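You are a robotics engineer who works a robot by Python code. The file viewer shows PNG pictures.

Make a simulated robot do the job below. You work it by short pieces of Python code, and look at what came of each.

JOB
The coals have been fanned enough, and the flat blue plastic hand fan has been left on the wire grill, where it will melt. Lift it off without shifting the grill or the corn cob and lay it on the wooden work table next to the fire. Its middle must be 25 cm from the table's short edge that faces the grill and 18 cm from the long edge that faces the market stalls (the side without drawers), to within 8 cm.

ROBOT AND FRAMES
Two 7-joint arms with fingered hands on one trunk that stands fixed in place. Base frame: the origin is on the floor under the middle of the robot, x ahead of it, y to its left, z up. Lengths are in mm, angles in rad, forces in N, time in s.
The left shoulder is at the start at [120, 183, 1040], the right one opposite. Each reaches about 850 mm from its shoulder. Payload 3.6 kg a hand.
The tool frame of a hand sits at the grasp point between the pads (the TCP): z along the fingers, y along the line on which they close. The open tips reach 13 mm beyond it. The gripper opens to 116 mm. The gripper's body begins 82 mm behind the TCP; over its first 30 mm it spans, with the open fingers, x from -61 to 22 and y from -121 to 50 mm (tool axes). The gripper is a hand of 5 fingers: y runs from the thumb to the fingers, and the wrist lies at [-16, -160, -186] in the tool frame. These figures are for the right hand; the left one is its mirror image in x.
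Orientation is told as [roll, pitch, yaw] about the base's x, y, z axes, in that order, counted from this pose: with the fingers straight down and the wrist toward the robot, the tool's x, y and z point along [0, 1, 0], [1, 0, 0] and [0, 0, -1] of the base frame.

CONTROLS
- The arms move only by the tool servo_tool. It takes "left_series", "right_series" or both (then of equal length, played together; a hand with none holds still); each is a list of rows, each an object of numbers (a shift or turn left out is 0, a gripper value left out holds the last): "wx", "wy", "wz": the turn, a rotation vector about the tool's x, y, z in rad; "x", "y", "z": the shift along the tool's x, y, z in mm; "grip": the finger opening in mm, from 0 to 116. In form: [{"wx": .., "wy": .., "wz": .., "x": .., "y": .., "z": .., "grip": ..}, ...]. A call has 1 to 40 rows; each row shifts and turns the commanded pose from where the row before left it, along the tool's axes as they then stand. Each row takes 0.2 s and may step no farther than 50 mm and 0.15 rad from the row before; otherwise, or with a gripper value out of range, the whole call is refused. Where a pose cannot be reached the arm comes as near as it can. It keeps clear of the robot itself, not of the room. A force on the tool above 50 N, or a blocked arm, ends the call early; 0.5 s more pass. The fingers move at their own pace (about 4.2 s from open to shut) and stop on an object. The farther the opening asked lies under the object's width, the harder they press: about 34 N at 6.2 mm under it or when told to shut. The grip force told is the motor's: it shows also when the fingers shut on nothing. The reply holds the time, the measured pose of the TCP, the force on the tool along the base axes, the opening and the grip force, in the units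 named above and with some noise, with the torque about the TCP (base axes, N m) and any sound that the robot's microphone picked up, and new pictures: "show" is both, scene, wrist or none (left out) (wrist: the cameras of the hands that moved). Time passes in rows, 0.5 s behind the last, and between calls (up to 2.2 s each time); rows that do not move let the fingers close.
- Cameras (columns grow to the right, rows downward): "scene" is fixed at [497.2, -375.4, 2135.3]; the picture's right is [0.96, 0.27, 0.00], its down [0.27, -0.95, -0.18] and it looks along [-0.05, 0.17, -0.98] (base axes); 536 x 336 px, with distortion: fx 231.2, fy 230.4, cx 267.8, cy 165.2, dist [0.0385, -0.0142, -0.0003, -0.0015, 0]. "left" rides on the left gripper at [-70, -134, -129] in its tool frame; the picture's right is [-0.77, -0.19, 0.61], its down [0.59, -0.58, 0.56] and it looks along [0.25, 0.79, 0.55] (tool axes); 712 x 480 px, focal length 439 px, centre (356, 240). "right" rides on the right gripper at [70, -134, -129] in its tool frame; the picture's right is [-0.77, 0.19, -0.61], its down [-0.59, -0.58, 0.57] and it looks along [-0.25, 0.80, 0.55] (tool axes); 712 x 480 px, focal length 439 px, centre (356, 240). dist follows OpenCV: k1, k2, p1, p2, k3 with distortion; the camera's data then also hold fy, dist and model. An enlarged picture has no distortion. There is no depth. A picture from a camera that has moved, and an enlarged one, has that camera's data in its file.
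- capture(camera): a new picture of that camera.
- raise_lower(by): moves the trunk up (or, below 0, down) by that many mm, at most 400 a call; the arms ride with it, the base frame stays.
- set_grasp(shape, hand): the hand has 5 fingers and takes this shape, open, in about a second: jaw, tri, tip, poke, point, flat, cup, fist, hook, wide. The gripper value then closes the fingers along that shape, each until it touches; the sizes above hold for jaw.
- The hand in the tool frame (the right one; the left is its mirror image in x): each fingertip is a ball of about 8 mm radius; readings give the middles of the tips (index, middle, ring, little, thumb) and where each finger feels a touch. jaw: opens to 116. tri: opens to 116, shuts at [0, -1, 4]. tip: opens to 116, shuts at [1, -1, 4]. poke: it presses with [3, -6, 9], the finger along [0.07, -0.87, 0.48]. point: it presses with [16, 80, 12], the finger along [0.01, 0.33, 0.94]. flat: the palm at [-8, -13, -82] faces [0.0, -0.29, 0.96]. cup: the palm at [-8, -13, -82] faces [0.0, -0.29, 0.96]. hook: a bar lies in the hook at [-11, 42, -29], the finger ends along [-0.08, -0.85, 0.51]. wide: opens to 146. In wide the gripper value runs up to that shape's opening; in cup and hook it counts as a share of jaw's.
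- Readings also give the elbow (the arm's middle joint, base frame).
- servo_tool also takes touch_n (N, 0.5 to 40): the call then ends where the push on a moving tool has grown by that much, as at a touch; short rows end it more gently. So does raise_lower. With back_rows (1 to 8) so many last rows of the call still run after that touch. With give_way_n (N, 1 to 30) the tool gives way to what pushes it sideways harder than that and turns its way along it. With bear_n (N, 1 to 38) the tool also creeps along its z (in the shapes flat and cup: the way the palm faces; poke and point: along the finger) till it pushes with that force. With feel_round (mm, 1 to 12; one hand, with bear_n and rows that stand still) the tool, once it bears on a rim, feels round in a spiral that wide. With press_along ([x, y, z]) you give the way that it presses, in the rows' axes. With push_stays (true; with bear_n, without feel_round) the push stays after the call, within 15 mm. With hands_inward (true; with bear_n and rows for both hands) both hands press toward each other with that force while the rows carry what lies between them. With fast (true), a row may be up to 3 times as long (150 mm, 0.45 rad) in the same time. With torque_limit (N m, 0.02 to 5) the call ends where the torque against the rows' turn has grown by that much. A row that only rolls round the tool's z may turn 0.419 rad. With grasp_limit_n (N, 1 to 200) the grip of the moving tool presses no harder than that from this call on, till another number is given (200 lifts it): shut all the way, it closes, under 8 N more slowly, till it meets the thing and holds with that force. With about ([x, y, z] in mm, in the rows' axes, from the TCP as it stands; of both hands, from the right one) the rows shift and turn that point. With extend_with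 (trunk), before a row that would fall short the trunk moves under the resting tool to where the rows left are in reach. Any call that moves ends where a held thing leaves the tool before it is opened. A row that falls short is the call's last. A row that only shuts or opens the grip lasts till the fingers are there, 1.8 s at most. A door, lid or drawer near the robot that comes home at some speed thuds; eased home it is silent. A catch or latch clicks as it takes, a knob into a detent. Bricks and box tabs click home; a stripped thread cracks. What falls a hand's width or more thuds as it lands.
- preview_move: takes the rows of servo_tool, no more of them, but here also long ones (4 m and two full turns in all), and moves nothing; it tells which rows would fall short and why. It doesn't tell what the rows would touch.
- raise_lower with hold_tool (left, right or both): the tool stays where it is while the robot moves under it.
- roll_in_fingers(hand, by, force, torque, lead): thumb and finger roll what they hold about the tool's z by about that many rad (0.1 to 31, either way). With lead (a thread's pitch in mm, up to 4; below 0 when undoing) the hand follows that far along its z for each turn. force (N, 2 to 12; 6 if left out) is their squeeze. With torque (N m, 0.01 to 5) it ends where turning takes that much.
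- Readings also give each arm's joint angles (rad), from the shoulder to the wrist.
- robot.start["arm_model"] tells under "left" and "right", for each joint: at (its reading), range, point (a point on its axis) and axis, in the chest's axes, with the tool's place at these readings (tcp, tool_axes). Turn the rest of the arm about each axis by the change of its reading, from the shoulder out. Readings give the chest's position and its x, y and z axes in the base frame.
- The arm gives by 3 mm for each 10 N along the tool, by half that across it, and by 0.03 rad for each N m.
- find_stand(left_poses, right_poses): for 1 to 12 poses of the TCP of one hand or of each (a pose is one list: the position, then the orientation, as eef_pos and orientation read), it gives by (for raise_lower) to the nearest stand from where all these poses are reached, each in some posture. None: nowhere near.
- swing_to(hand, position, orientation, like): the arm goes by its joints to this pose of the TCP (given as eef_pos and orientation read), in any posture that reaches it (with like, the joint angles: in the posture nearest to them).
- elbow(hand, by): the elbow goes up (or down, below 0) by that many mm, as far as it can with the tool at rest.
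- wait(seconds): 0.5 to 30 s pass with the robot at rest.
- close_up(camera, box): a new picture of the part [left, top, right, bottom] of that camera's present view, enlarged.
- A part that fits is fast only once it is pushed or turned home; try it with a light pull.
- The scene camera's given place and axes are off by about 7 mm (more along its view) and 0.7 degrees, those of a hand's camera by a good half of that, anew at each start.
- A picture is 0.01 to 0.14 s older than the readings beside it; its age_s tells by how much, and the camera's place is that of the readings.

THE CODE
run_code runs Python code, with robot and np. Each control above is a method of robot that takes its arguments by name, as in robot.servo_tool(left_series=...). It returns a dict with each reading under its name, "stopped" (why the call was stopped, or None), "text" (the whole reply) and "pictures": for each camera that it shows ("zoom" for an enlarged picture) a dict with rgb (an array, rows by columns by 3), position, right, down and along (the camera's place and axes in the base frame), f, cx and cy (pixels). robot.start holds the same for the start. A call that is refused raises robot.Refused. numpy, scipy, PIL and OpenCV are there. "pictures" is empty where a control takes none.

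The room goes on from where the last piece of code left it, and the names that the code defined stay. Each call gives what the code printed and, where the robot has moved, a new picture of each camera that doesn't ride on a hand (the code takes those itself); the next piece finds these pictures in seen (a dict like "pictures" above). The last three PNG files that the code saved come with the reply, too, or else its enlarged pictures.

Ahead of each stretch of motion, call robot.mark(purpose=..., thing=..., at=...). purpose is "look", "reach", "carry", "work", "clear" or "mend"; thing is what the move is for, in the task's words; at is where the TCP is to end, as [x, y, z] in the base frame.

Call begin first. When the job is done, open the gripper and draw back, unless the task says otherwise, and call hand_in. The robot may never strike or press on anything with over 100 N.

Request:
begin()

```text
The code runs in /workdir/runs/start0.
clock: 0.0
left_eef_pos: [596.0, -59.5, 1227.0]
left_orientation: [-0.001, 0.001, -0.001]
left_contact_force: [0.5, 0.2, -0.5]
left_wrist_torque: [0.02, -0.01, 0.0]
left_width: 116.0
left_finger_force: 0.1
left_shape: jaw
left_fingertips: [[-9.3, 65.6, 5.1], [10.0, 66.6, 5.1], [28.1, 65.7, -0.1], [43.8, 65.7, -20.1], [0.2, -66.6, 3.4]]
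left_joint angles: [2.304, 0.463, -0.621, 1.127, 0.867, -2.011, 0.869]
left_elbow: [385.8, 149.1, 1202.3]
right_eef_pos: [446.6, -398.9, 1144.1]
right_orientation: [0.001, 0.0, 0.0]
right_contact_force: [-0.8, -0.3, -0.4]
right_wrist_torque: [-0.03, 0.01, 0.0]
right_width: 115.8
right_finger_force: 0.0
right_shape: jaw
right_fingertips: [[8.8, 65.6, 5.3], [-10.4, 66.2, 5.1], [-27.5, 66.0, 0.0], [-44.9, 65.9, -20.5], [-0.2, -67.0, 4.0]]
right_joint angles: [0.353, 1.752, 0.962, 1.752, 1.656, -1.763, 0.38]
right_elbow: [144.8, -491.9, 1093.1]
trunk travel left (down, up): [-211.0, 552.0]
chest position: [78.2, -1.0, 1019.3]
chest axes: [[0.9657, 0.0005, -0.2598], [-0.0004, 1.0, 0.0004], [0.2598, -0.0003, 0.9657]]
at 0 s; pictures: scene
```

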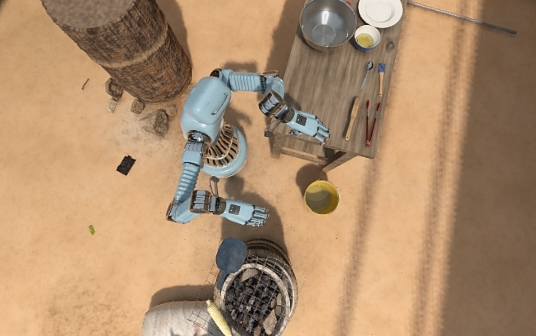

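```python
from PIL import Image
import json
print(robot.start.keys())
print(robot.start['arm_model'])
def save(p,name,scale=1):
    im=Image.fromarray(np.asarray(p['rgb']).astype(np.uint8))
    if scale!=1: im=im.resize((int(im.width*scale),int(im.height*scale)),Image.LANCZOS)
    im.save(name)
r=robot.close_up(camera='scene',box=[180,216,320,336])
print(r['text']); z1=r['pictures']['zoom']; print({k:v for k,v in z1.items() if k!='rgb'}, z1['rgb'].shape)
save(z1,'z1.png')
r=robot.close_up(camera='scene',box=[240,0,440,190]); z2=r['pictures']['zoom']; save(z2,'z2.png')
print({k:v for k,v in z2.items() if k!='rgb'}, z2['rgb'].shape)
r=robot.capture(camera='right'); pr0=r['pictures']['right']; save(pr0,'r0.png')
print({k:v for k,v in pr0.items() if k!='rgb'})
```

```text
dict_keys(['stopped', 'text', 'clock', 'left_eef_pos', 'left_orientation', 'left_contact_force', 'left_wrist_torque', 'left_width', 'left_finger_force', 'left_shape', 'left_fingertips', 'left_joint angles', 'left_elbow', 'right_eef_pos', 'right_orientation', 'right_contact_force', 'right_wrist_torque', 'right_width', 'right_finger_force', 'right_shape', 'right_fingertips', 'right_joint angles', 'right_elbow', 'trunk travel left (down, up)', 'chest position', 'chest axes', 'pictures', 'arm_model'])
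{'left': {'at': [2.30296, 0.46286, -0.62064, 1.12818, 0.86795, -2.0101, 0.86865], 'range': [[-1.15192, 2.96706], [-0.40143, 2.56563], [-2.56563, 2.56563], [0.03491, 2.51327], [-2.86234, 2.86234], [-2.00713, 2.00713], [-3.00197, 3.00197]], 'point': [[19.6, 125.0, 0.0], [34.5, 183.1, 32.0], [103.2, 179.4, 95.5], [249.6, 148.9, 257.4], [264.3, 93.6, 335.2], [242.0, -41.7, 475.1], [291.0, -41.7, 450.1]], 'axis': [[0.0, -0.9554, -0.2952], [-0.6688, -0.2195, 0.7103], [-0.7336, 0.0398, -0.6784], [0.4871, -0.6654, -0.5657], [0.1141, 0.6907, -0.7141], [-0.3458, -0.6463, -0.6803], [-0.8915, 0.0, 0.4531]], 'slides': [False, False, False, False, False, False, False], 'tcp': [445.0, -57.9, 336.7], 'tool_axes': [[-0.0002, 1.0, -0.0004], [0.9657, 0.0003, 0.2598], [0.2598, -0.0003, -0.9657]]}, 'right': {'at': [0.35238, 1.75231, 0.96237, 1.75144, 1.65684, -1.76191, 0.38066], 'range': [[-1.15192, 2.96706], [-0.40143, 2.56563], [-2.56563, 2.56563], [0.03491, 2.51327], [-2.86234, 2.86234], [-2.00713, 2.00713], [-3.00197, 3.00197]], 'point': [[19.6, -124.2, 0.1], [26.5, -191.9, 1.3], [30.3, -283.7, 18.9], [46.6, -492.4, 87.6], [71.5, -485.9, 180.7], [119.2, -414.4, 356.7], [168.3, -414.4, 331.8]], 'axis': [[-0.0002, -0.9552, 0.2959], [-0.9384, -0.102, -0.33], [0.0406, -0.9814, 0.1879], [-0.9661, 0.0094, 0.258], [0.2435, 0.3652, 0.8985], [0.1685, -0.9282, 0.3316], [0.8915, 0.0, -0.453]], 'slides': [False, False, False, False, False, False, False], 'tcp': [322.3, -398.2, 218.4], 'tool_axes': [[-0.0003, 1.0, -0.0005], [0.9656, 0.0004, 0.2599], [0.2599, -0.0004, -0.9656]]}}
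2.81 times; it has an f, cx and cy of its own
{'position': array([ 497.2, -375.4, 2135.3]), 'right': array([0.9629, 0.2698, 0.    ]), 'down': array([ 0.2653, -0.947 , -0.1811]), 'along': array([-0.0488,  0.1744, -0.9835]), 'f': 649.7, 'cx': 317.0, 'cy': -142.3, 'age_s': 0.062} (332, 536, 3)
{'position': array([ 497.2, -375.4, 2135.3]), 'right': array([0.9629, 0.2698, 0.    ]), 'down': array([ 0.2653, -0.947 , -0.1811]), 'along': array([-0.0488,  0.1744, -0.9835]), 'f': 408.4, 'cx': 142.4, 'cy': 287.8, 'age_s': 0.062} (332, 536, 3)
{'position': array([ 312. , -329.6, 1272.8]), 'right': array([ 0.1869, -0.7696,  0.6106]), 'down': array([-0.5766, -0.5891, -0.566 ]), 'along': array([ 0.7954, -0.2463, -0.5539]), 'f': 439.0, 'cx': 356.0, 'cy': 240.0, 'age_s': 0.042}
at 0 s; pictures: z1.png, z2.png, r0.png
```

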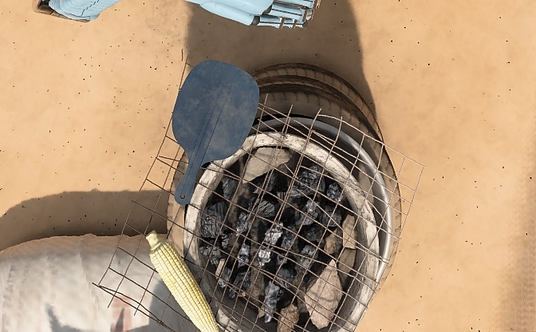

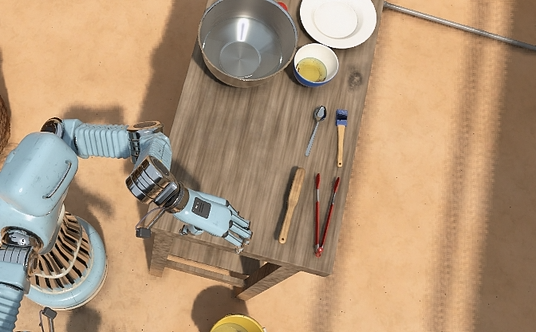

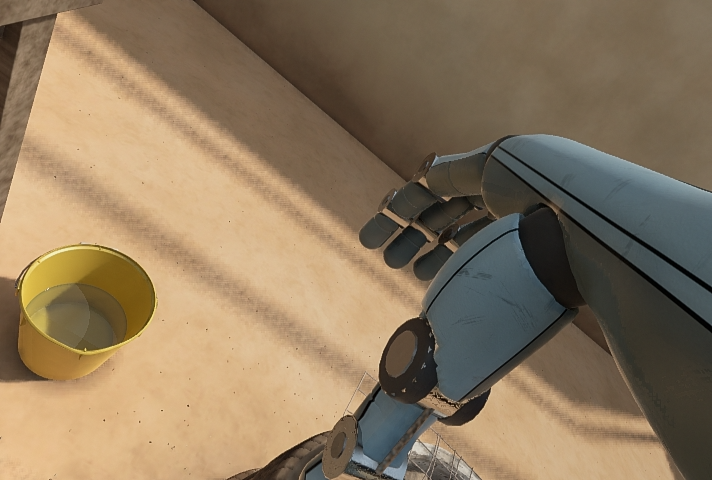

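```python
r=robot.capture(camera='left'); pl0=r['pictures']['left']; save(pl0,'l0.png')
print({k:v for k,v in pl0.items() if k!='rgb'})
r=robot.close_up(camera='scene',box=[190,232,280,290]); z3=r['pictures']['zoom']; save(z3,'z3.png',2)
print({k:v for k,v in z3.items() if k!='rgb'}, z3['rgb'].shape)
r=robot.capture(camera='scene'); s0=r['pictures']['scene']; save(s0,'s0.png',2.5)
print({k:v for k,v in s0.items() if k!='rgb'})
```

```text
{'position': array([ 462.1, -129.5, 1357.1]), 'right': array([-0.1862, -0.7681, -0.6126]), 'down': array([-0.5789,  0.5896, -0.5634]), 'along': array([ 0.7938,  0.2498, -0.5545]), 'f': 439.0, 'cx': 356.0, 'cy': 240.0, 'age_s': 0.045}
{'position': array([ 497.2, -375.4, 2135.3]), 'right': array([0.9629, 0.2698, 0.    ]), 'down': array([ 0.2653, -0.947 , -0.1811]), 'along': array([-0.0488,  0.1744, -0.9835]), 'f': 1333.5, 'cx': 454.9, 'cy': -383.6, 'age_s': 0.062} (332, 536, 3)
{'position': array([ 497.2, -375.4, 2135.3]), 'right': array([0.9629, 0.2698, 0.    ]), 'down': array([ 0.2653, -0.947 , -0.1811]), 'along': array([-0.0488,  0.1744, -0.9835]), 'f': 231.2, 'cx': 267.8, 'cy': 165.2, 'fy': 230.4, 'dist': array([ 0.0385, -0.0142, -0.0003, -0.0015,  0.    ]), 'model': 'radial', 'age_s': 0.062}
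at 0 s; pictures: l0.png, z3.png, s0.png
```

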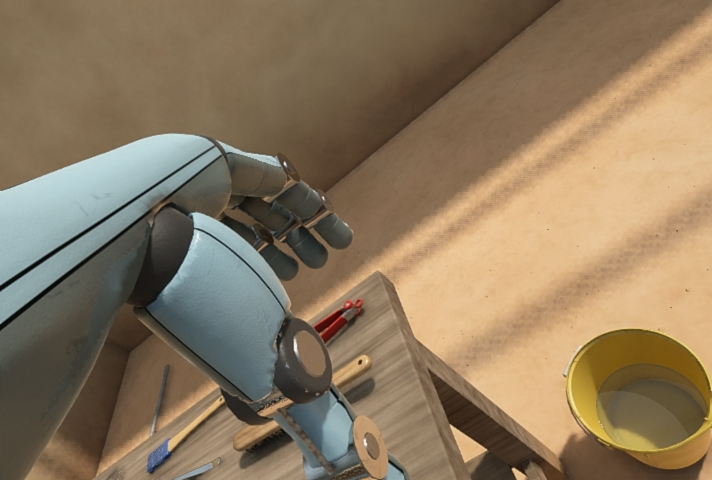

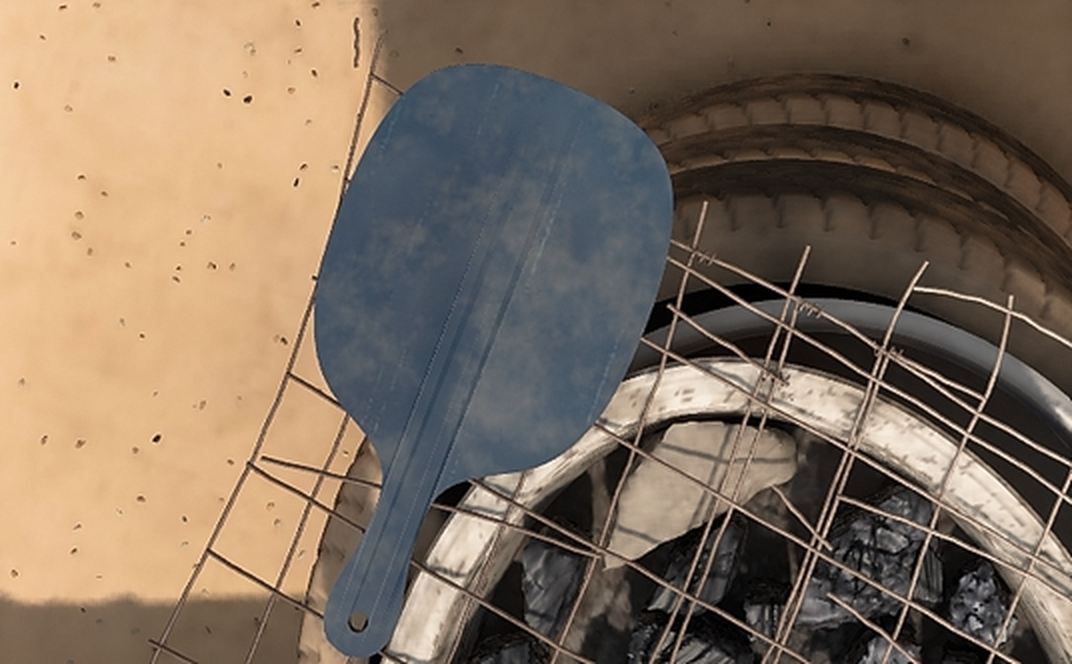

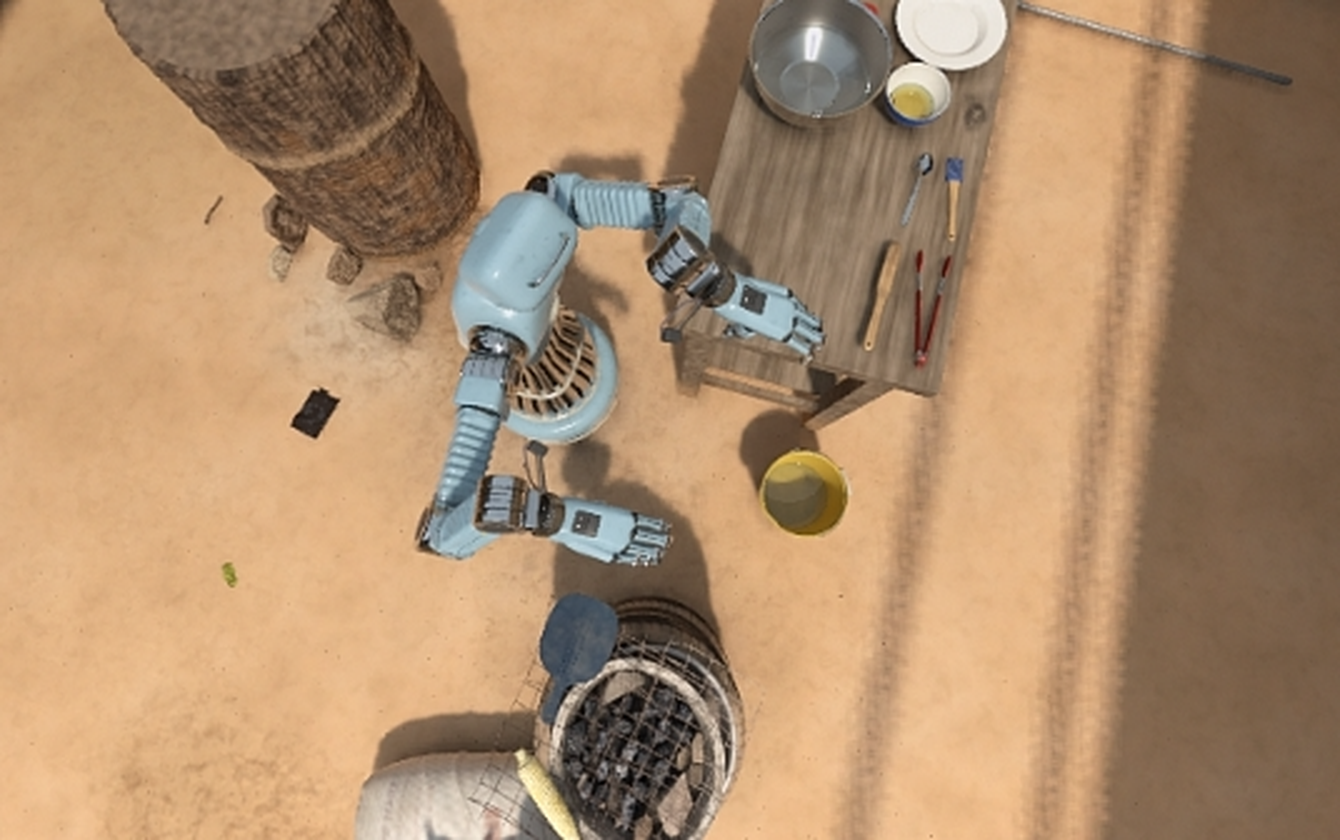

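```python
import cv2
def ray(p,u,v):
    if 'dist' in p and p.get('dist') is not None:
        K=np.array([[p['f'],0,p['cx']],[0,p.get('fy',p['f']),p['cy']],[0,0,1]])
        x,y=cv2.undistortPoints(np.array([[[u,v]]],float),K,np.array(p['dist']))[0,0]
    else:
        x,y=(u-p['cx'])/p['f'],(v-p['cy'])/p['f']
    d=np.array(p['along'])+x*np.array(p['right'])+y*np.array(p['down'])
    return np.array(p['position'],float),d/np.linalg.norm(d)
def atz(p,u,v,z):
    o,d=ray(p,u,v); return o+d*(z-o[2])/d[2]
def tri(*obs):
    A=np.zeros((3,3));b=np.zeros(3);R=[]
    for p,u,v in obs:
        o,d=ray(p,u,v);M=np.eye(3)-np.outer(d,d);A+=M;b+=M@o;R.append((o,M))
    X=np.linalg.solve(A,b)
    return X,[float(np.linalg.norm(M@(X-o))) for o,M in R]
def proj(p,X):
    X=np.asarray(X,float)-np.array(p['position'])
    z=X@np.array(p['along']);x=X@np.array(p['right'])/z;y=X@np.array(p['down'])/z
    if p.get('dist') is not None:
        k1,k2,p1,p2,k3=p['dist'];r2=x*x+y*y;c=1+k1*r2+k2*r2*r2+k3*r2**3
        x,y=x*c+2*p1*x*y+p2*(r2+2*x*x),y*c+p1*(r2+2*y*y)+2*p2*x*y
    return np.stack([p['cx']+p['f']*x,p['cy']+p.get('fy',p['f'])*y],-1)
np.set_printoptions(precision=3,suppress=True)
zr=robot.close_up(camera='right',box=[320,350,510,480])['pictures']['zoom']; save(zr,'zr.png',1.5)
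zs=robot.close_up(camera='scene',box=[240,250,320,300])['pictures']['zoom']; save(zs,'zs.png',2)
zt=robot.close_up(camera='scene',box=[255,100,395,187])['pictures']['zoom']; save(zt,'zt.png',2)
print(zr['rgb'].shape,zs['rgb'].shape)
```

```text
(480, 712, 3) (332, 536, 3)
at 0 s; pictures: zr.png, zs.png, zt.png
```

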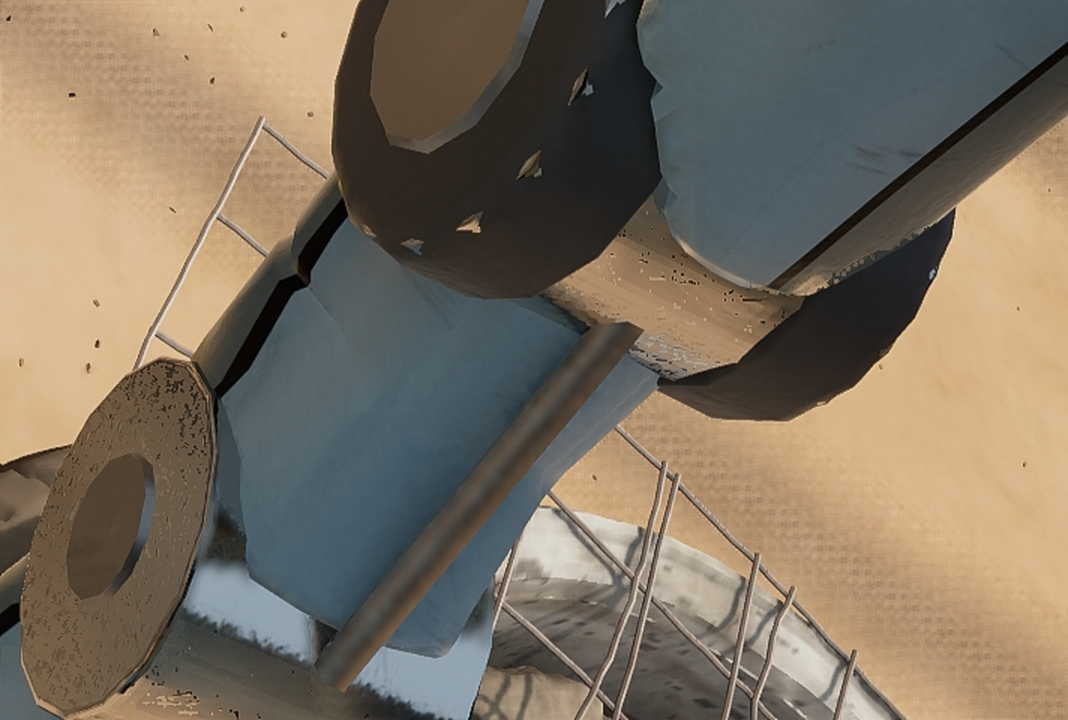

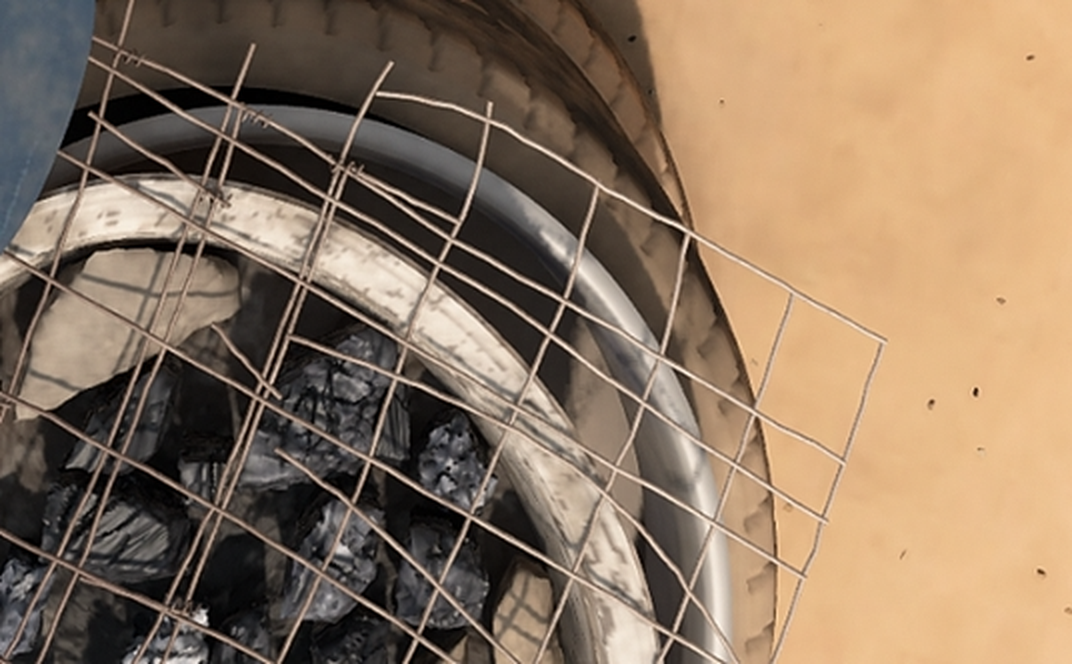

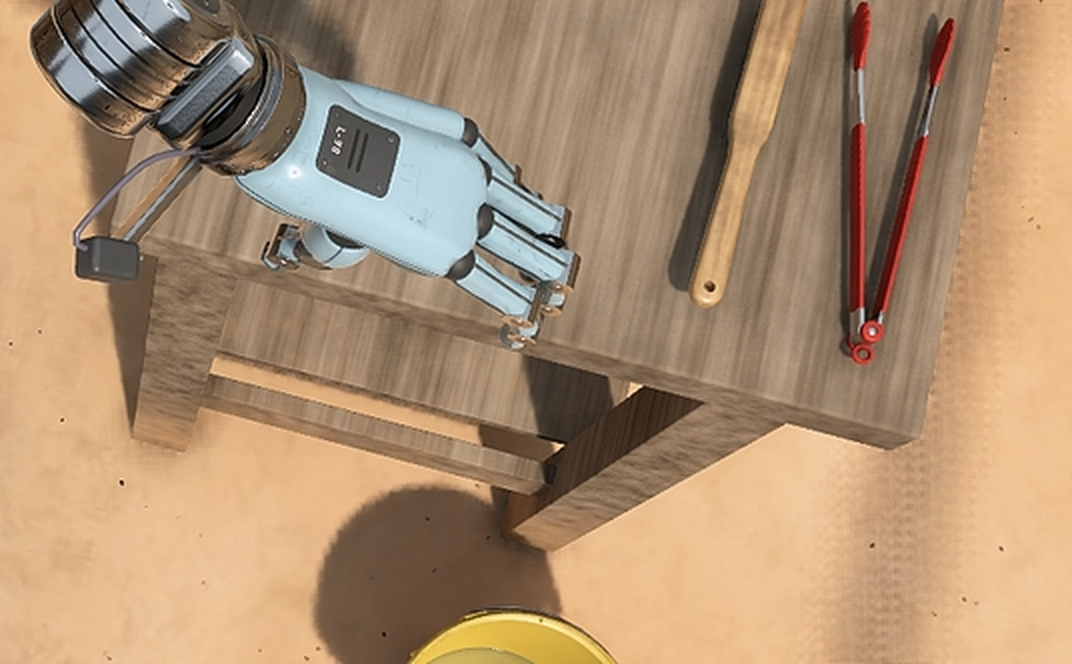

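```python
print('grill corner',tri((zr,262/1.5,120/1.5),(zs,884/2,341/2)))
print(tri((zr,217/1.5,215/1.5),(zs,792/2,292/2)))
print(tri((zr,154/1.5,333/1.5),(zs,688/2,231/2)))
zl=robot.close_up(camera='left',box=[290,255,470,380])['pictures']['zoom']; save(zl,'zl.png',1.5)
zt2=robot.close_up(camera='scene',box=[255,0,425,105])['pictures']['zoom']; save(zt2,'zt2.png',2)
zr2=robot.close_up(camera='right',box=[0,0,356,240])['pictures']['zoom']; save(zr2,'zr2.png',1)
```

```text
grill corner (array([ 813.392, -683.698,  704.014]), [1.485656877221417, 1.485656877221594])
(array([ 770.685, -674.879,  704.054]), [1.8954724967672942, 1.895472496767521])
(array([ 721.616, -662.754,  703.76 ]), [2.3308376455857185, 2.330837645585428])
at 0 s; pictures: zl.png, zt2.png, zr2.png
```

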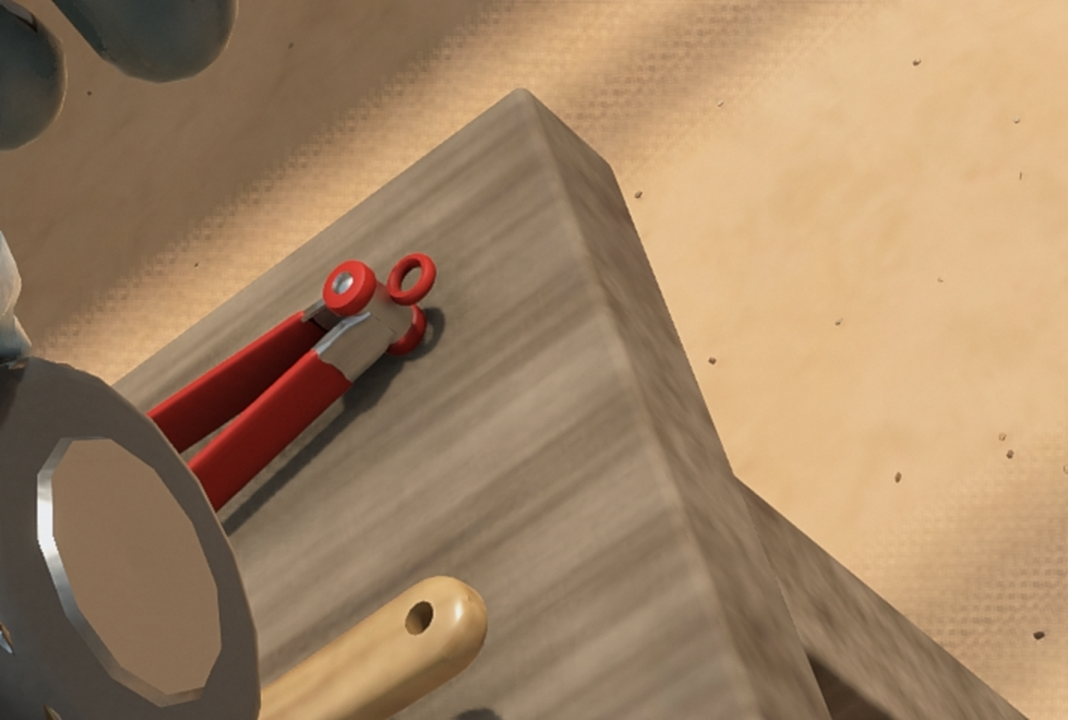

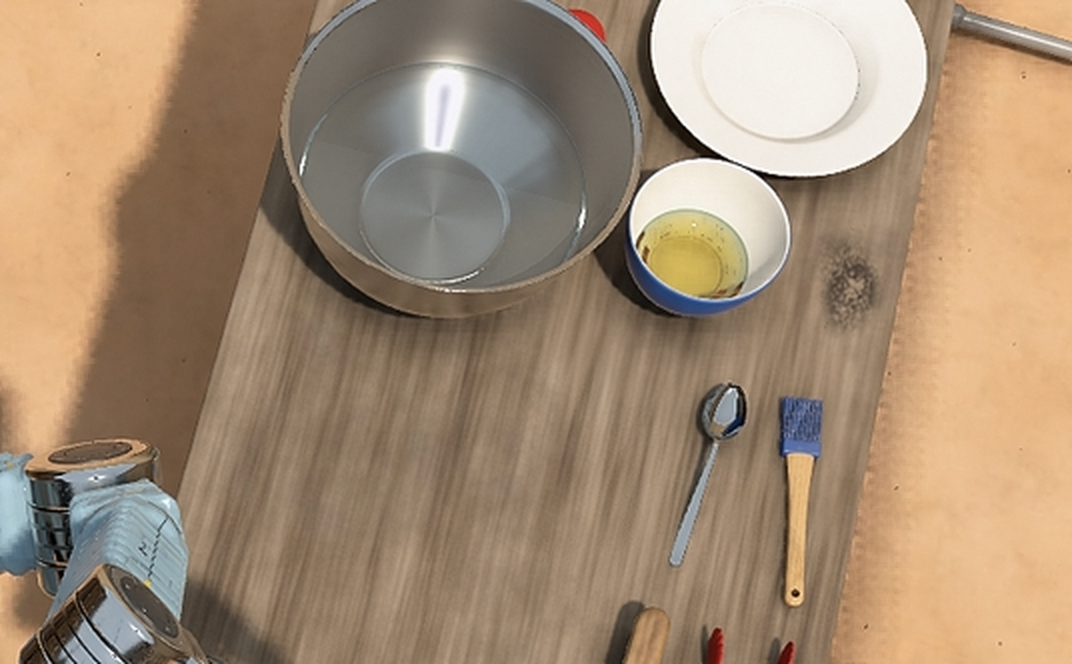

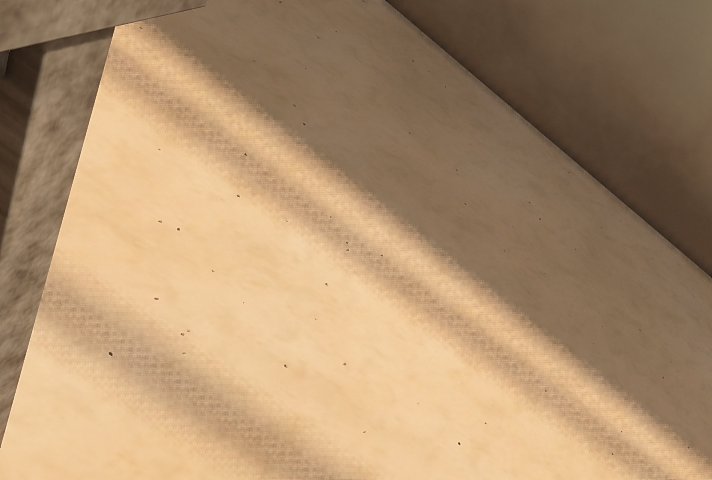

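```python
print('table corner',tri((zl,522/1.5,90/1.5),(zt,920/2,437/2)))
print('lower corner',tri((zl,610/1.5,166/1.5),(zt,893/2,449/2)))
print('ring',tri((zl,412/1.5,278/1.5),(zt,862/2,354/2)))
print('hole',tri((zl,419/1.5,617/1.5),(zt,709/2,287/2)))
for zt_ in (850,):
  for n,(p,u,v) in dict(c1=(zt,920,437),c0=(zt,108,230),e=(zt,500,333),l1=(zt2,178,497),l2=(zt2,260,203),l3=(zt2,315,5),r1=(zt2,833,660),r2=(zt2,950,30)).items():
    print(n,atz(p,u/2,v/2,zt_))
for n,(u,v) in dict(tip=(565,86),tl=(460,66),tr=(645,130),l=(316,310),r=(672,220),hole=(358,622),end=(350,658),gc=(373,76),g1=(672,241),w1=(706,203),w2=(808,247),w3=(926,263),wl=(381,40),rib=(535,110)).items():
    print(n,atz(z3,u/2,v/2,708))
```

```text
table corner (array([979.397,  41.298, 921.923]), [4.880265428520641, 4.8802654285207065])
lower corner (array([978.592,  40.76 , 880.805]), [4.519417266558028, 4.519417266558004])
ring (array([920.301,  80.052, 943.334]), [3.4752200393652397, 3.475220039365122])
hole (array([799.041,  85.267, 974.33 ]), [2.21104931097704, 2.2110493109769687])
c1 [1007.785   60.558  850.   ]
c0 [380.996  52.678 850.   ]
e [687.58   54.193 850.   ]
l1 [380.107 384.361 850.   ]
l2 [376.26  712.606 850.   ]
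l3 [373.267 949.188 850.   ]
r1 [1009.02   388.924  850.   ]
r2 [ 999.855 1094.038  850.   ]
tip [ 376.026 -599.39   708.   ]
tl [ 321.114 -604.514  708.   ]
tr [ 421.826 -609.041  708.   ]
l [ 286.434 -737.63   708.   ]
r [ 447.672 -647.389  708.   ]
hole [ 351.756 -871.589  708.   ]
end [ 353.001 -888.425  708.   ]
gc [ 279.516 -621.304  708.   ]
g1 [ 450.573 -657.138  708.   ]
w1 [ 462.014 -634.8    708.   ]
w2 [ 517.996 -641.258  708.   ]
w3 [ 577.853 -632.508  708.   ]
wl [ 278.052 -603.199  708.   ]
rib [ 364.661 -614.854  708.   ]
at 0 s; pictures: none, as the robot has not moved
```

```python
zf=robot.close_up(camera='right',box=[340,130,560,290])['pictures']['zoom']; save(zf,'zf.png',1.5)
zh=robot.close_up(camera='scene',box=[205,185,285,235])['pictures']['zoom']; save(zh,'zh.png',2)
z4=robot.close_up(camera='scene',box=[180,250,280,325])['pictures']['zoom']; save(z4,'z4.png',2.5)
```

```text
at 0 s; pictures: zf.png, zh.png, z4.png
```

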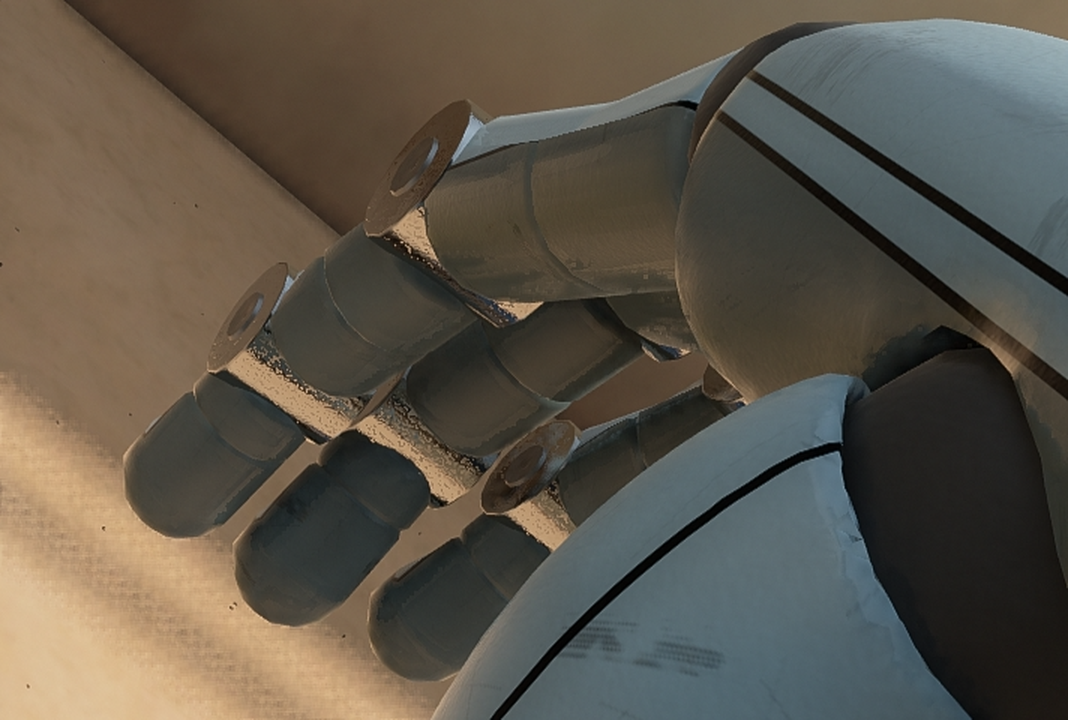

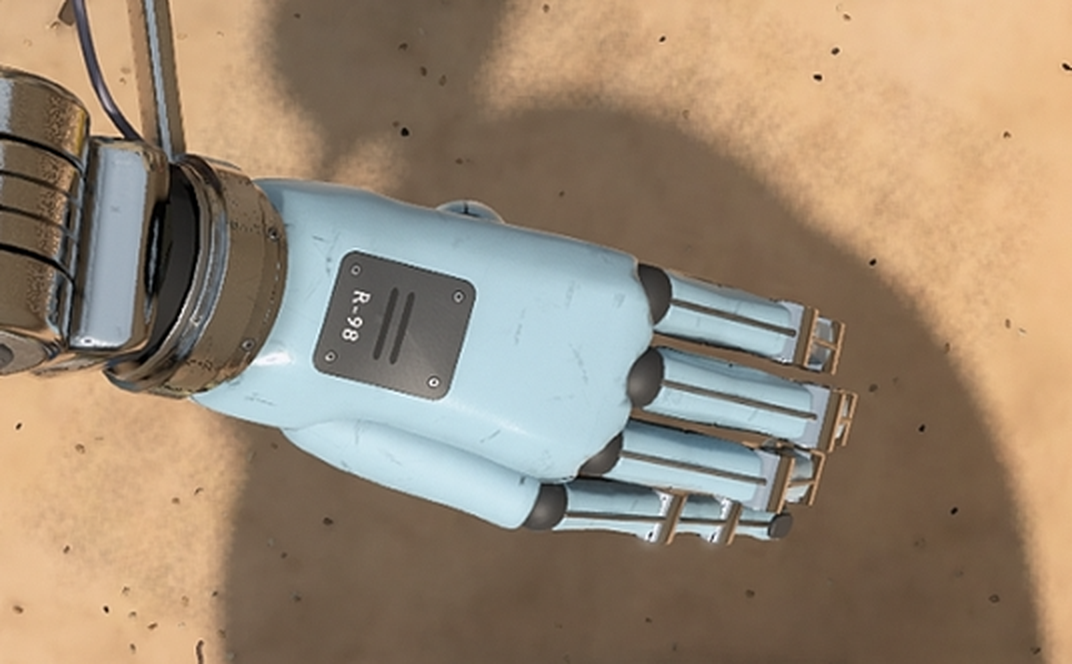

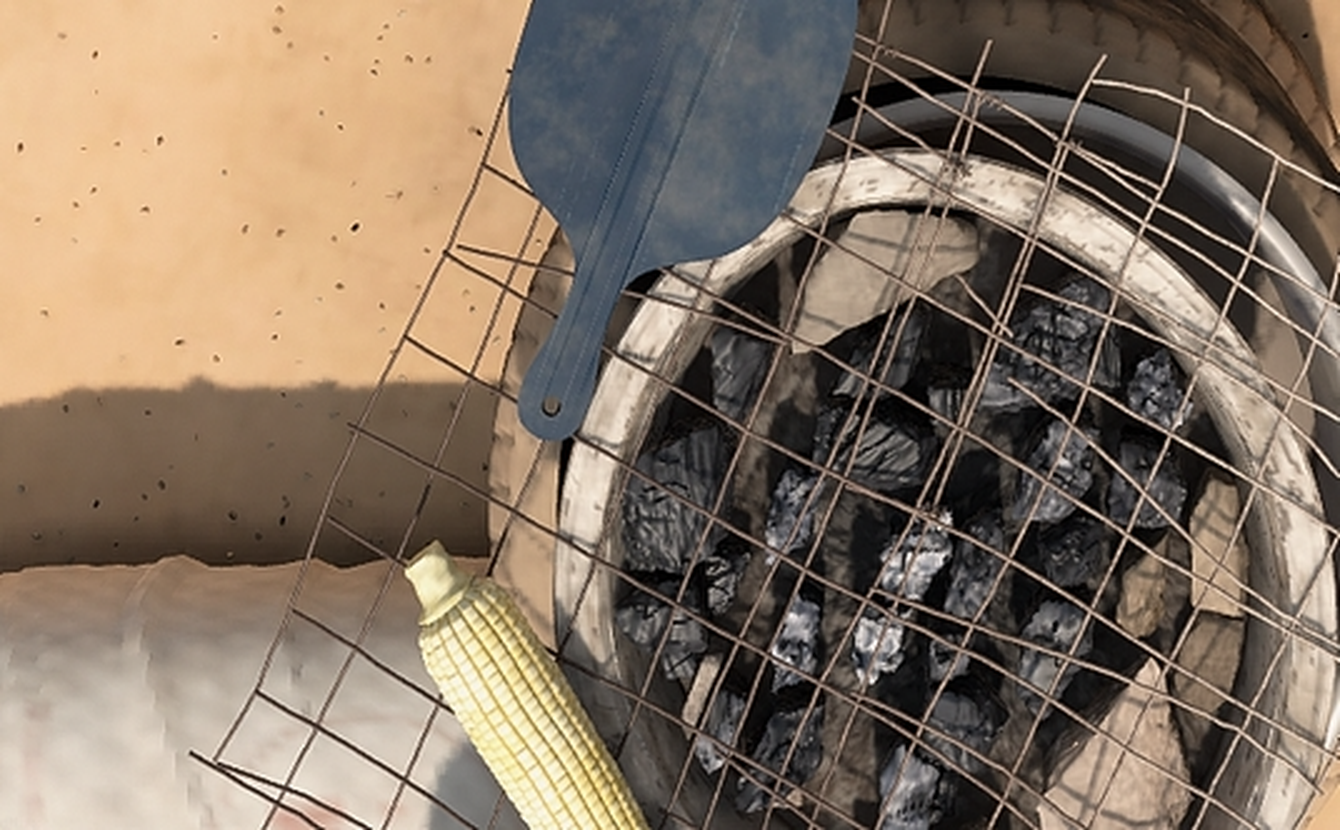

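```python
from scipy.spatial.transform import Rotation as Rot, Slerp
from scipy.optimize import least_squares
R0=np.array([[0,1,0],[1,0,0],[0,0,-1]],float).T
def o2R(o): return Rot.from_euler('xyz',o).as_matrix()@R0
def R2o(R): return Rot.from_matrix(R@R0.T).as_euler('xyz')
st=robot.start
PR=np.array(st['right_eef_pos']);RR=o2R(st['right_orientation'])
def onplane(p,u,v,P,n):
    o,d=ray(p,u,v); return o+d*((P-o)@n)/(d@n)
for n,(u,v,x) in dict(tip=(185,478,9),dip=(245,317,19),pip=(415,168,21)).items():
    X=onplane(zf,u/1.5,v/1.5,PR+RR[:,0]*x,RR[:,0]); print(n,RR.T@(X-PR))
print(proj(zf,[PR+RR@np.array(t) for t in st['right_fingertips']])*1.5)
def rect(p,z,x0,x1,y0,y1,s=3,grid=50):
    xs=np.arange(x0,x1,1/s);ys=np.arange(y1,y0,-1/s)
    X,Y=np.meshgrid(xs,ys);uv=proj(p,np.stack([X,Y,np.full_like(X,z)],-1)).astype(np.float32)
    im=cv2.remap(np.asarray(p['rgb']).astype(np.uint8),uv[...,0],uv[...,1],cv2.INTER_CUBIC)
    for x in range(int(np.ceil(x0/grid))*grid,int(x1),grid):
        cv2.line(im,(int((x-x0)*s),0),(int((x-x0)*s),im.shape[0]),(0,200,0),1);cv2.putText(im,str(x),(int((x-x0)*s)+2,12),0,0.45,(255,0,0),1)
    for y in range(int(np.ceil(y0/grid))*grid,int(y1),grid):
        cv2.line(im,(0,int((y1-y)*s)),(im.shape[1],int((y1-y)*s)),(0,200,0),1);cv2.putText(im,str(y),(2,int((y1-y)*s)-2),0,0.45,(255,0,0),1)
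    return im
Image.fromarray(rect(z1,708,180,620,-1000,-560,2.3)).save('rect.png')
AM=st['arm_model']
def fk(side,q,chest=None):
    m=AM[side]; 
    if chest is None: chest=CH
    R=np.eye(3);t=np.zeros(3);pts=[]
    for i in range(7):
        a=np.array(m['axis'][i]);a/=np.linalg.norm(a);p=np.array(m['point'][i])
        pts.append(R@p+t)
        Ri=Rot.from_rotvec(a*(q[i]-m['at'][i])).as_matrix()
        t=R@(p-Ri@p)+t;R=R@Ri
    P=R@np.array(m['tcp'])+t;Rt=R@np.array(m['tool_axes']).T
    cp,cR=chest
    return cp+cR@P,cR@Rt,np.array([cp+cR@p for p in pts])
CH=(np.array(st['chest position']),np.array(st['chest axes']).T)
print(fk('right',st['right_joint angles']))
print(fk('left',st['left_joint angles']))
```

```text
tip [  9.     45.705 -11.186]
dip [ 19.     41.785 -34.035]
pip [ 21.     31.835 -62.393]
[[ 128.174  463.51 ]
 [ 244.731  548.807]
 [ 369.965  605.282]
 [ 584.059  598.301]
 [ -92.971 1549.462]]
(array([ 446.21 , -399.289, 1146.139]), array([[-0.001,  1.   , -0.   ],
       [ 1.   ,  0.001, -0.001],
       [-0.001, -0.   , -1.   ]]), array([[  97.203, -125.19 , 1014.255],
       [ 104.218, -192.886, 1013.595],
       [ 112.506, -284.693, 1029.539],
       [ 146.195, -493.421, 1091.504],
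       [ 194.407, -486.903, 1174.952],
       [ 286.107, -415.368, 1332.558],
       [ 327.035, -415.389, 1295.735]]))
(array([ 595.448,  -58.365, 1229.209]), array([[-0.003,  1.   ,  0.   ],
       [ 1.   ,  0.003,  0.   ],
       [ 0.   ,  0.   , -1.   ]]), array([[  97.078,  124.01 , 1014.258],
       [ 119.747,  182.103, 1041.33 ],
       [ 202.545,  178.41 , 1084.888],
       [ 385.874,  147.912, 1203.373],
       [ 420.329,   92.638, 1274.684],
       [ 435.265,  -42.674, 1415.556],
       [ 476.101,  -42.549, 1378.697]]))
at 0 s; pictures: rect.png
```

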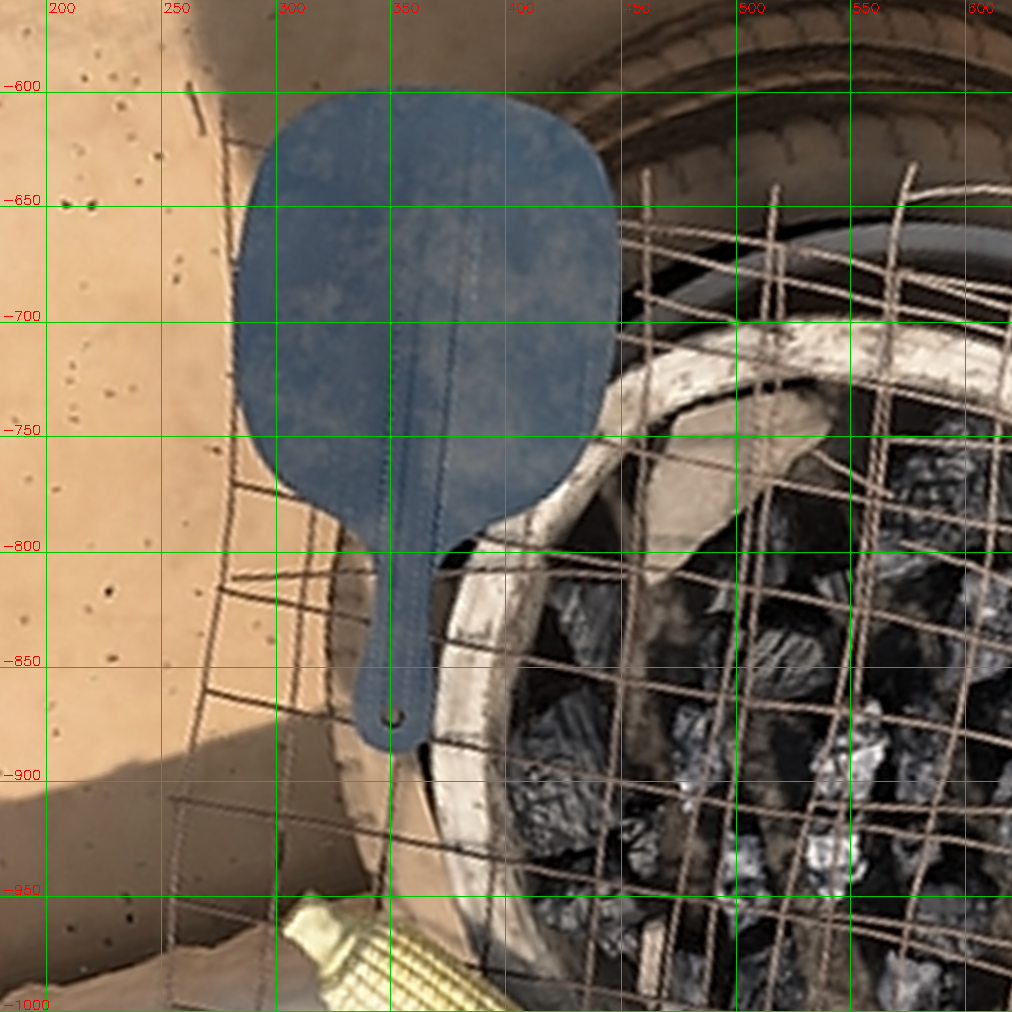

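```python
def RB(yaw,tilt=0):
    a,t=np.radians(yaw),np.radians(tilt);d=np.array([np.cos(a),np.sin(a),0]);Z=np.array([0,0,1.])
    z=d*np.cos(t)-Z*np.sin(t);y=-d*np.sin(t)-Z*np.cos(t)
    return np.stack([np.cross(y,z),y,z],1)
def mkrows(P,R,poses,grips=None):
    rows=[]
    for i,(Pn,Rn) in enumerate(poses):
        s=R.T@(np.array(Pn)-P);w=Rot.from_matrix(R.T@Rn).as_rotvec()
        row=dict(x=float(s[0]),y=float(s[1]),z=float(s[2]),wx=float(w[0]),wy=float(w[1]),wz=float(w[2]))
        if grips is not None:
            g=grips[i] if hasattr(grips,'__len__') else grips
            if g is not None: row['grip']=float(g)
        rows.append(row);P,R=np.array(Pn,float),Rn
    return rows
def ease(n,a=0.3):
    t=(np.arange(n)+0.5)/n;v=np.minimum(1,np.minimum(t,1-t)/a);v=np.sin(v*np.pi/2);s=np.cumsum(v);return s/s[-1]
def slerp(Ra,Rb,s): return Ra@Rot.from_rotvec(Rot.from_matrix(Ra.T@Rb).as_rotvec()*s).as_matrix()
def bez(pts,s):
    pts=[np.array(p,float) for p in pts]
    while len(pts)>1: pts=[a+(b-a)*s for a,b in zip(pts[:-1],pts[1:])]
    return pts[0]
def mx(rows): return max(np.linalg.norm([r['x'],r['y'],r['z']]) for r in rows),max(np.linalg.norm([r['wx'],r['wy'],r['wz']]) for r in rows)
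def ik(side,P,R,q0,w=2.0):
    lo,hi=np.array(AM[side]['range']).T
    q0=np.clip(q0,lo+1e-3,hi-1e-3)
    def f(q):
        p,r,_=fk(side,q);return np.r_[p-P,300*Rot.from_matrix(R.T@r).as_rotvec(),w*(q-q0)]
    s=least_squares(f,q0,bounds=(lo,hi));return s.x,np.linalg.norm(s.fun[:6])
Rg=RB(-98)
P1=np.array([410,-500,800.])
poses=[(bez([PR,P1],s),slerp(RR,Rg,s)) for s in ease(20,0.25)]
rows1=mkrows(PR,RR,poses,50);print(mx(rows1))
ext=poses+[(np.array([399,-560,712.]),Rg),(np.array([393,-610,712.]),Rg),(np.array([400,-580,850.]),Rg),(np.array([560,-420,1000.]),RB(-55)),(np.array([620,-150,1050.]),RB(-5)),(np.array([560,80,1040.]),RB(40)),(np.array([502,175,980.]),RB(60,12)),(np.array([530,222,985.]),RB(60,40))]
print(robot.preview_move(right_series=mkrows(PR,RR,ext))['text'])
q=np.array(st['right_joint angles'])
for P,R in ext:
    q,e=ik('right',P,R,q);print(P,q,round(e,1),fk('right',q)[2][3])
for n,(u,v) in dict(n0=(135,437),n1=(183,450),f0=(513,532),f1=(550,549)).items(): print(n,atz(zt,u/2,v/2,0))
```

```text
(np.float64(21.992278249223997), np.float64(0.12300146478760983))
right hand would fall short: row 26, 27, 28 (row 26: joint 2 at its end (1 is at the shoulder); short by 169.0 mm and 0.559 rad; the last pose is in reach with the trunk moved by 50.0 mm; with extend_with the robot looks for a place from which the rows are in reach)
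right fingertips at the last pose, as now bent (base frame): [[518.0, 185.0, 932.0], [501.0, 194.0, 932.0], [484.0, 200.0, 935.0], [462.0, 194.0, 948.0], [552.0, 263.0, 1034.0]]
[ 446.251 -399.865 1140.816] [ 0.348  1.746  0.957  1.757  1.657 -1.765  0.367] 0.0 [ 146.349 -493.915 1089.468]
[ 445.237 -402.665 1131.286] [ 0.338  1.746  0.943  1.752  1.667 -1.774  0.319] 0.0 [ 146.35  -493.992 1089.114]
[ 443.658 -407.026 1116.443] [ 0.321  1.747  0.92   1.747  1.679 -1.786  0.246] 0.0 [ 146.321 -494.036 1088.875]
[ 441.669 -412.521 1097.74 ] [ 0.298  1.751  0.887  1.744  1.691 -1.799  0.157] 0.0 [ 146.255 -493.965 1089.089]
[ 439.464 -418.613 1077.007] [ 0.271  1.758  0.848  1.745  1.699 -1.807  0.062] 0.0 [ 146.178 -493.713 1089.993]
[ 437.231 -424.78  1056.015] [ 0.242  1.769  0.804  1.752  1.702 -1.811 -0.029] 0.0 [ 146.153 -493.243 1091.68 ]
[ 434.998 -430.948 1035.024] [ 0.21   1.782  0.757  1.764  1.701 -1.807 -0.115] 0.0 [ 146.255 -492.494 1094.283]
[ 432.765 -437.115 1014.033] [ 0.175  1.801  0.707  1.78   1.695 -1.796 -0.196] 0.0 [ 146.6   -491.352 1098.047]
[ 430.533 -443.283  993.041] [ 0.138  1.826  0.653  1.8    1.687 -1.775 -0.272] 0.0 [ 147.366 -489.624 1103.34 ]
[ 428.3  -449.45  972.05] [ 0.095  1.858  0.596  1.823  1.676 -1.744 -0.341] 0.0 [ 148.856 -486.993 1110.676]
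[ 426.067 -455.617  951.059] [ 0.045  1.902  0.538  1.846  1.665 -1.7   -0.403] 0.0 [ 151.599 -482.942 1120.656]
[ 423.835 -461.785  930.067] [-0.019  1.96   0.484  1.87   1.655 -1.641 -0.457] 0.0 [ 156.525 -476.764 1133.58 ]
[ 421.602 -467.952  909.076] [-0.101  2.032  0.441  1.892  1.643 -1.571 -0.502] 0.0 [ 164.97  -467.895 1148.495]
[ 419.369 -474.12   888.085] [-0.201  2.112  0.413  1.91   1.627 -1.496 -0.536] 0.0 [ 177.986 -456.477 1162.836]
[ 417.136 -480.287  867.093] [-0.314  2.196  0.399  1.923  1.603 -1.424 -0.557] 0.0 [ 195.598 -443.193 1173.929]
[ 414.931 -486.379  846.36 ] [-0.431  2.281  0.393  1.931  1.569 -1.362 -0.566] 0.0 [ 216.719 -428.843 1180.092]
[ 412.942 -491.874  827.657] [-0.537  2.358  0.392  1.932  1.533 -1.314 -0.566] 0.0 [ 238.033 -415.144 1180.896]
[ 411.363 -496.235  812.814] [-0.622  2.42   0.392  1.928  1.5   -1.282 -0.56 ] 0.0 [ 255.85  -403.888 1178.116]
[ 410.349 -499.035  803.284] [-0.676  2.46   0.392  1.924  1.479 -1.265 -0.555] 0.0 [ 267.469 -396.516 1174.704]
[ 410. -500.  800.] [-0.694  2.474  0.392  1.922  1.471 -1.259 -0.552] 0.0 [ 271.479 -393.947 1173.237]
[ 399. -560.  712.] [-1.024  2.518  0.386  1.735  1.345 -1.009 -0.497] 0.0 [ 297.228 -398.391 1122.572]
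[ 393. -610.  712.] [-1.051  2.449  0.35   1.639  1.332 -0.936 -0.608] 0.0 [ 281.735 -415.294 1117.42 ]
[ 400. -580.  850.] [-0.53   2.131  0.415  1.845  1.315 -1.462 -0.873] 0.0 [ 194.254 -458.131 1147.08 ]
[ 560. -420. 1000.] [-0.331  2.367  0.696  1.856  1.468 -1.398 -1.409] 0.0 [ 220.641 -402.525 1210.528]
[ 620. -150. 1050.] [-0.491  2.566  1.185  1.872  1.585 -1.159 -1.853] 0.0 [ 262.45  -348.883 1227.515]
[ 560.   80. 1040.] [-0.772  2.566  1.571  2.032  1.667 -0.84  -2.373] 49.7 [ 291.259 -355.489 1192.82 ]
[502. 175. 980.] [-0.836  2.566  1.571  2.129  1.889 -0.757 -2.762] 119.3 [ 297.594 -358.23  1181.935]
[530. 222. 985.] [-0.771  2.566  1.571  2.03   2.122 -1.029 -2.925] 238.2 [ 291.147 -355.444 1192.999]
n0 [408.632  86.377   0.   ]
n1 [470.226  86.538   0.   ]
f0 [887.078  96.561   0.   ]
f1 [935.556  88.235   0.   ]
at 0 s; pictures: scene
```

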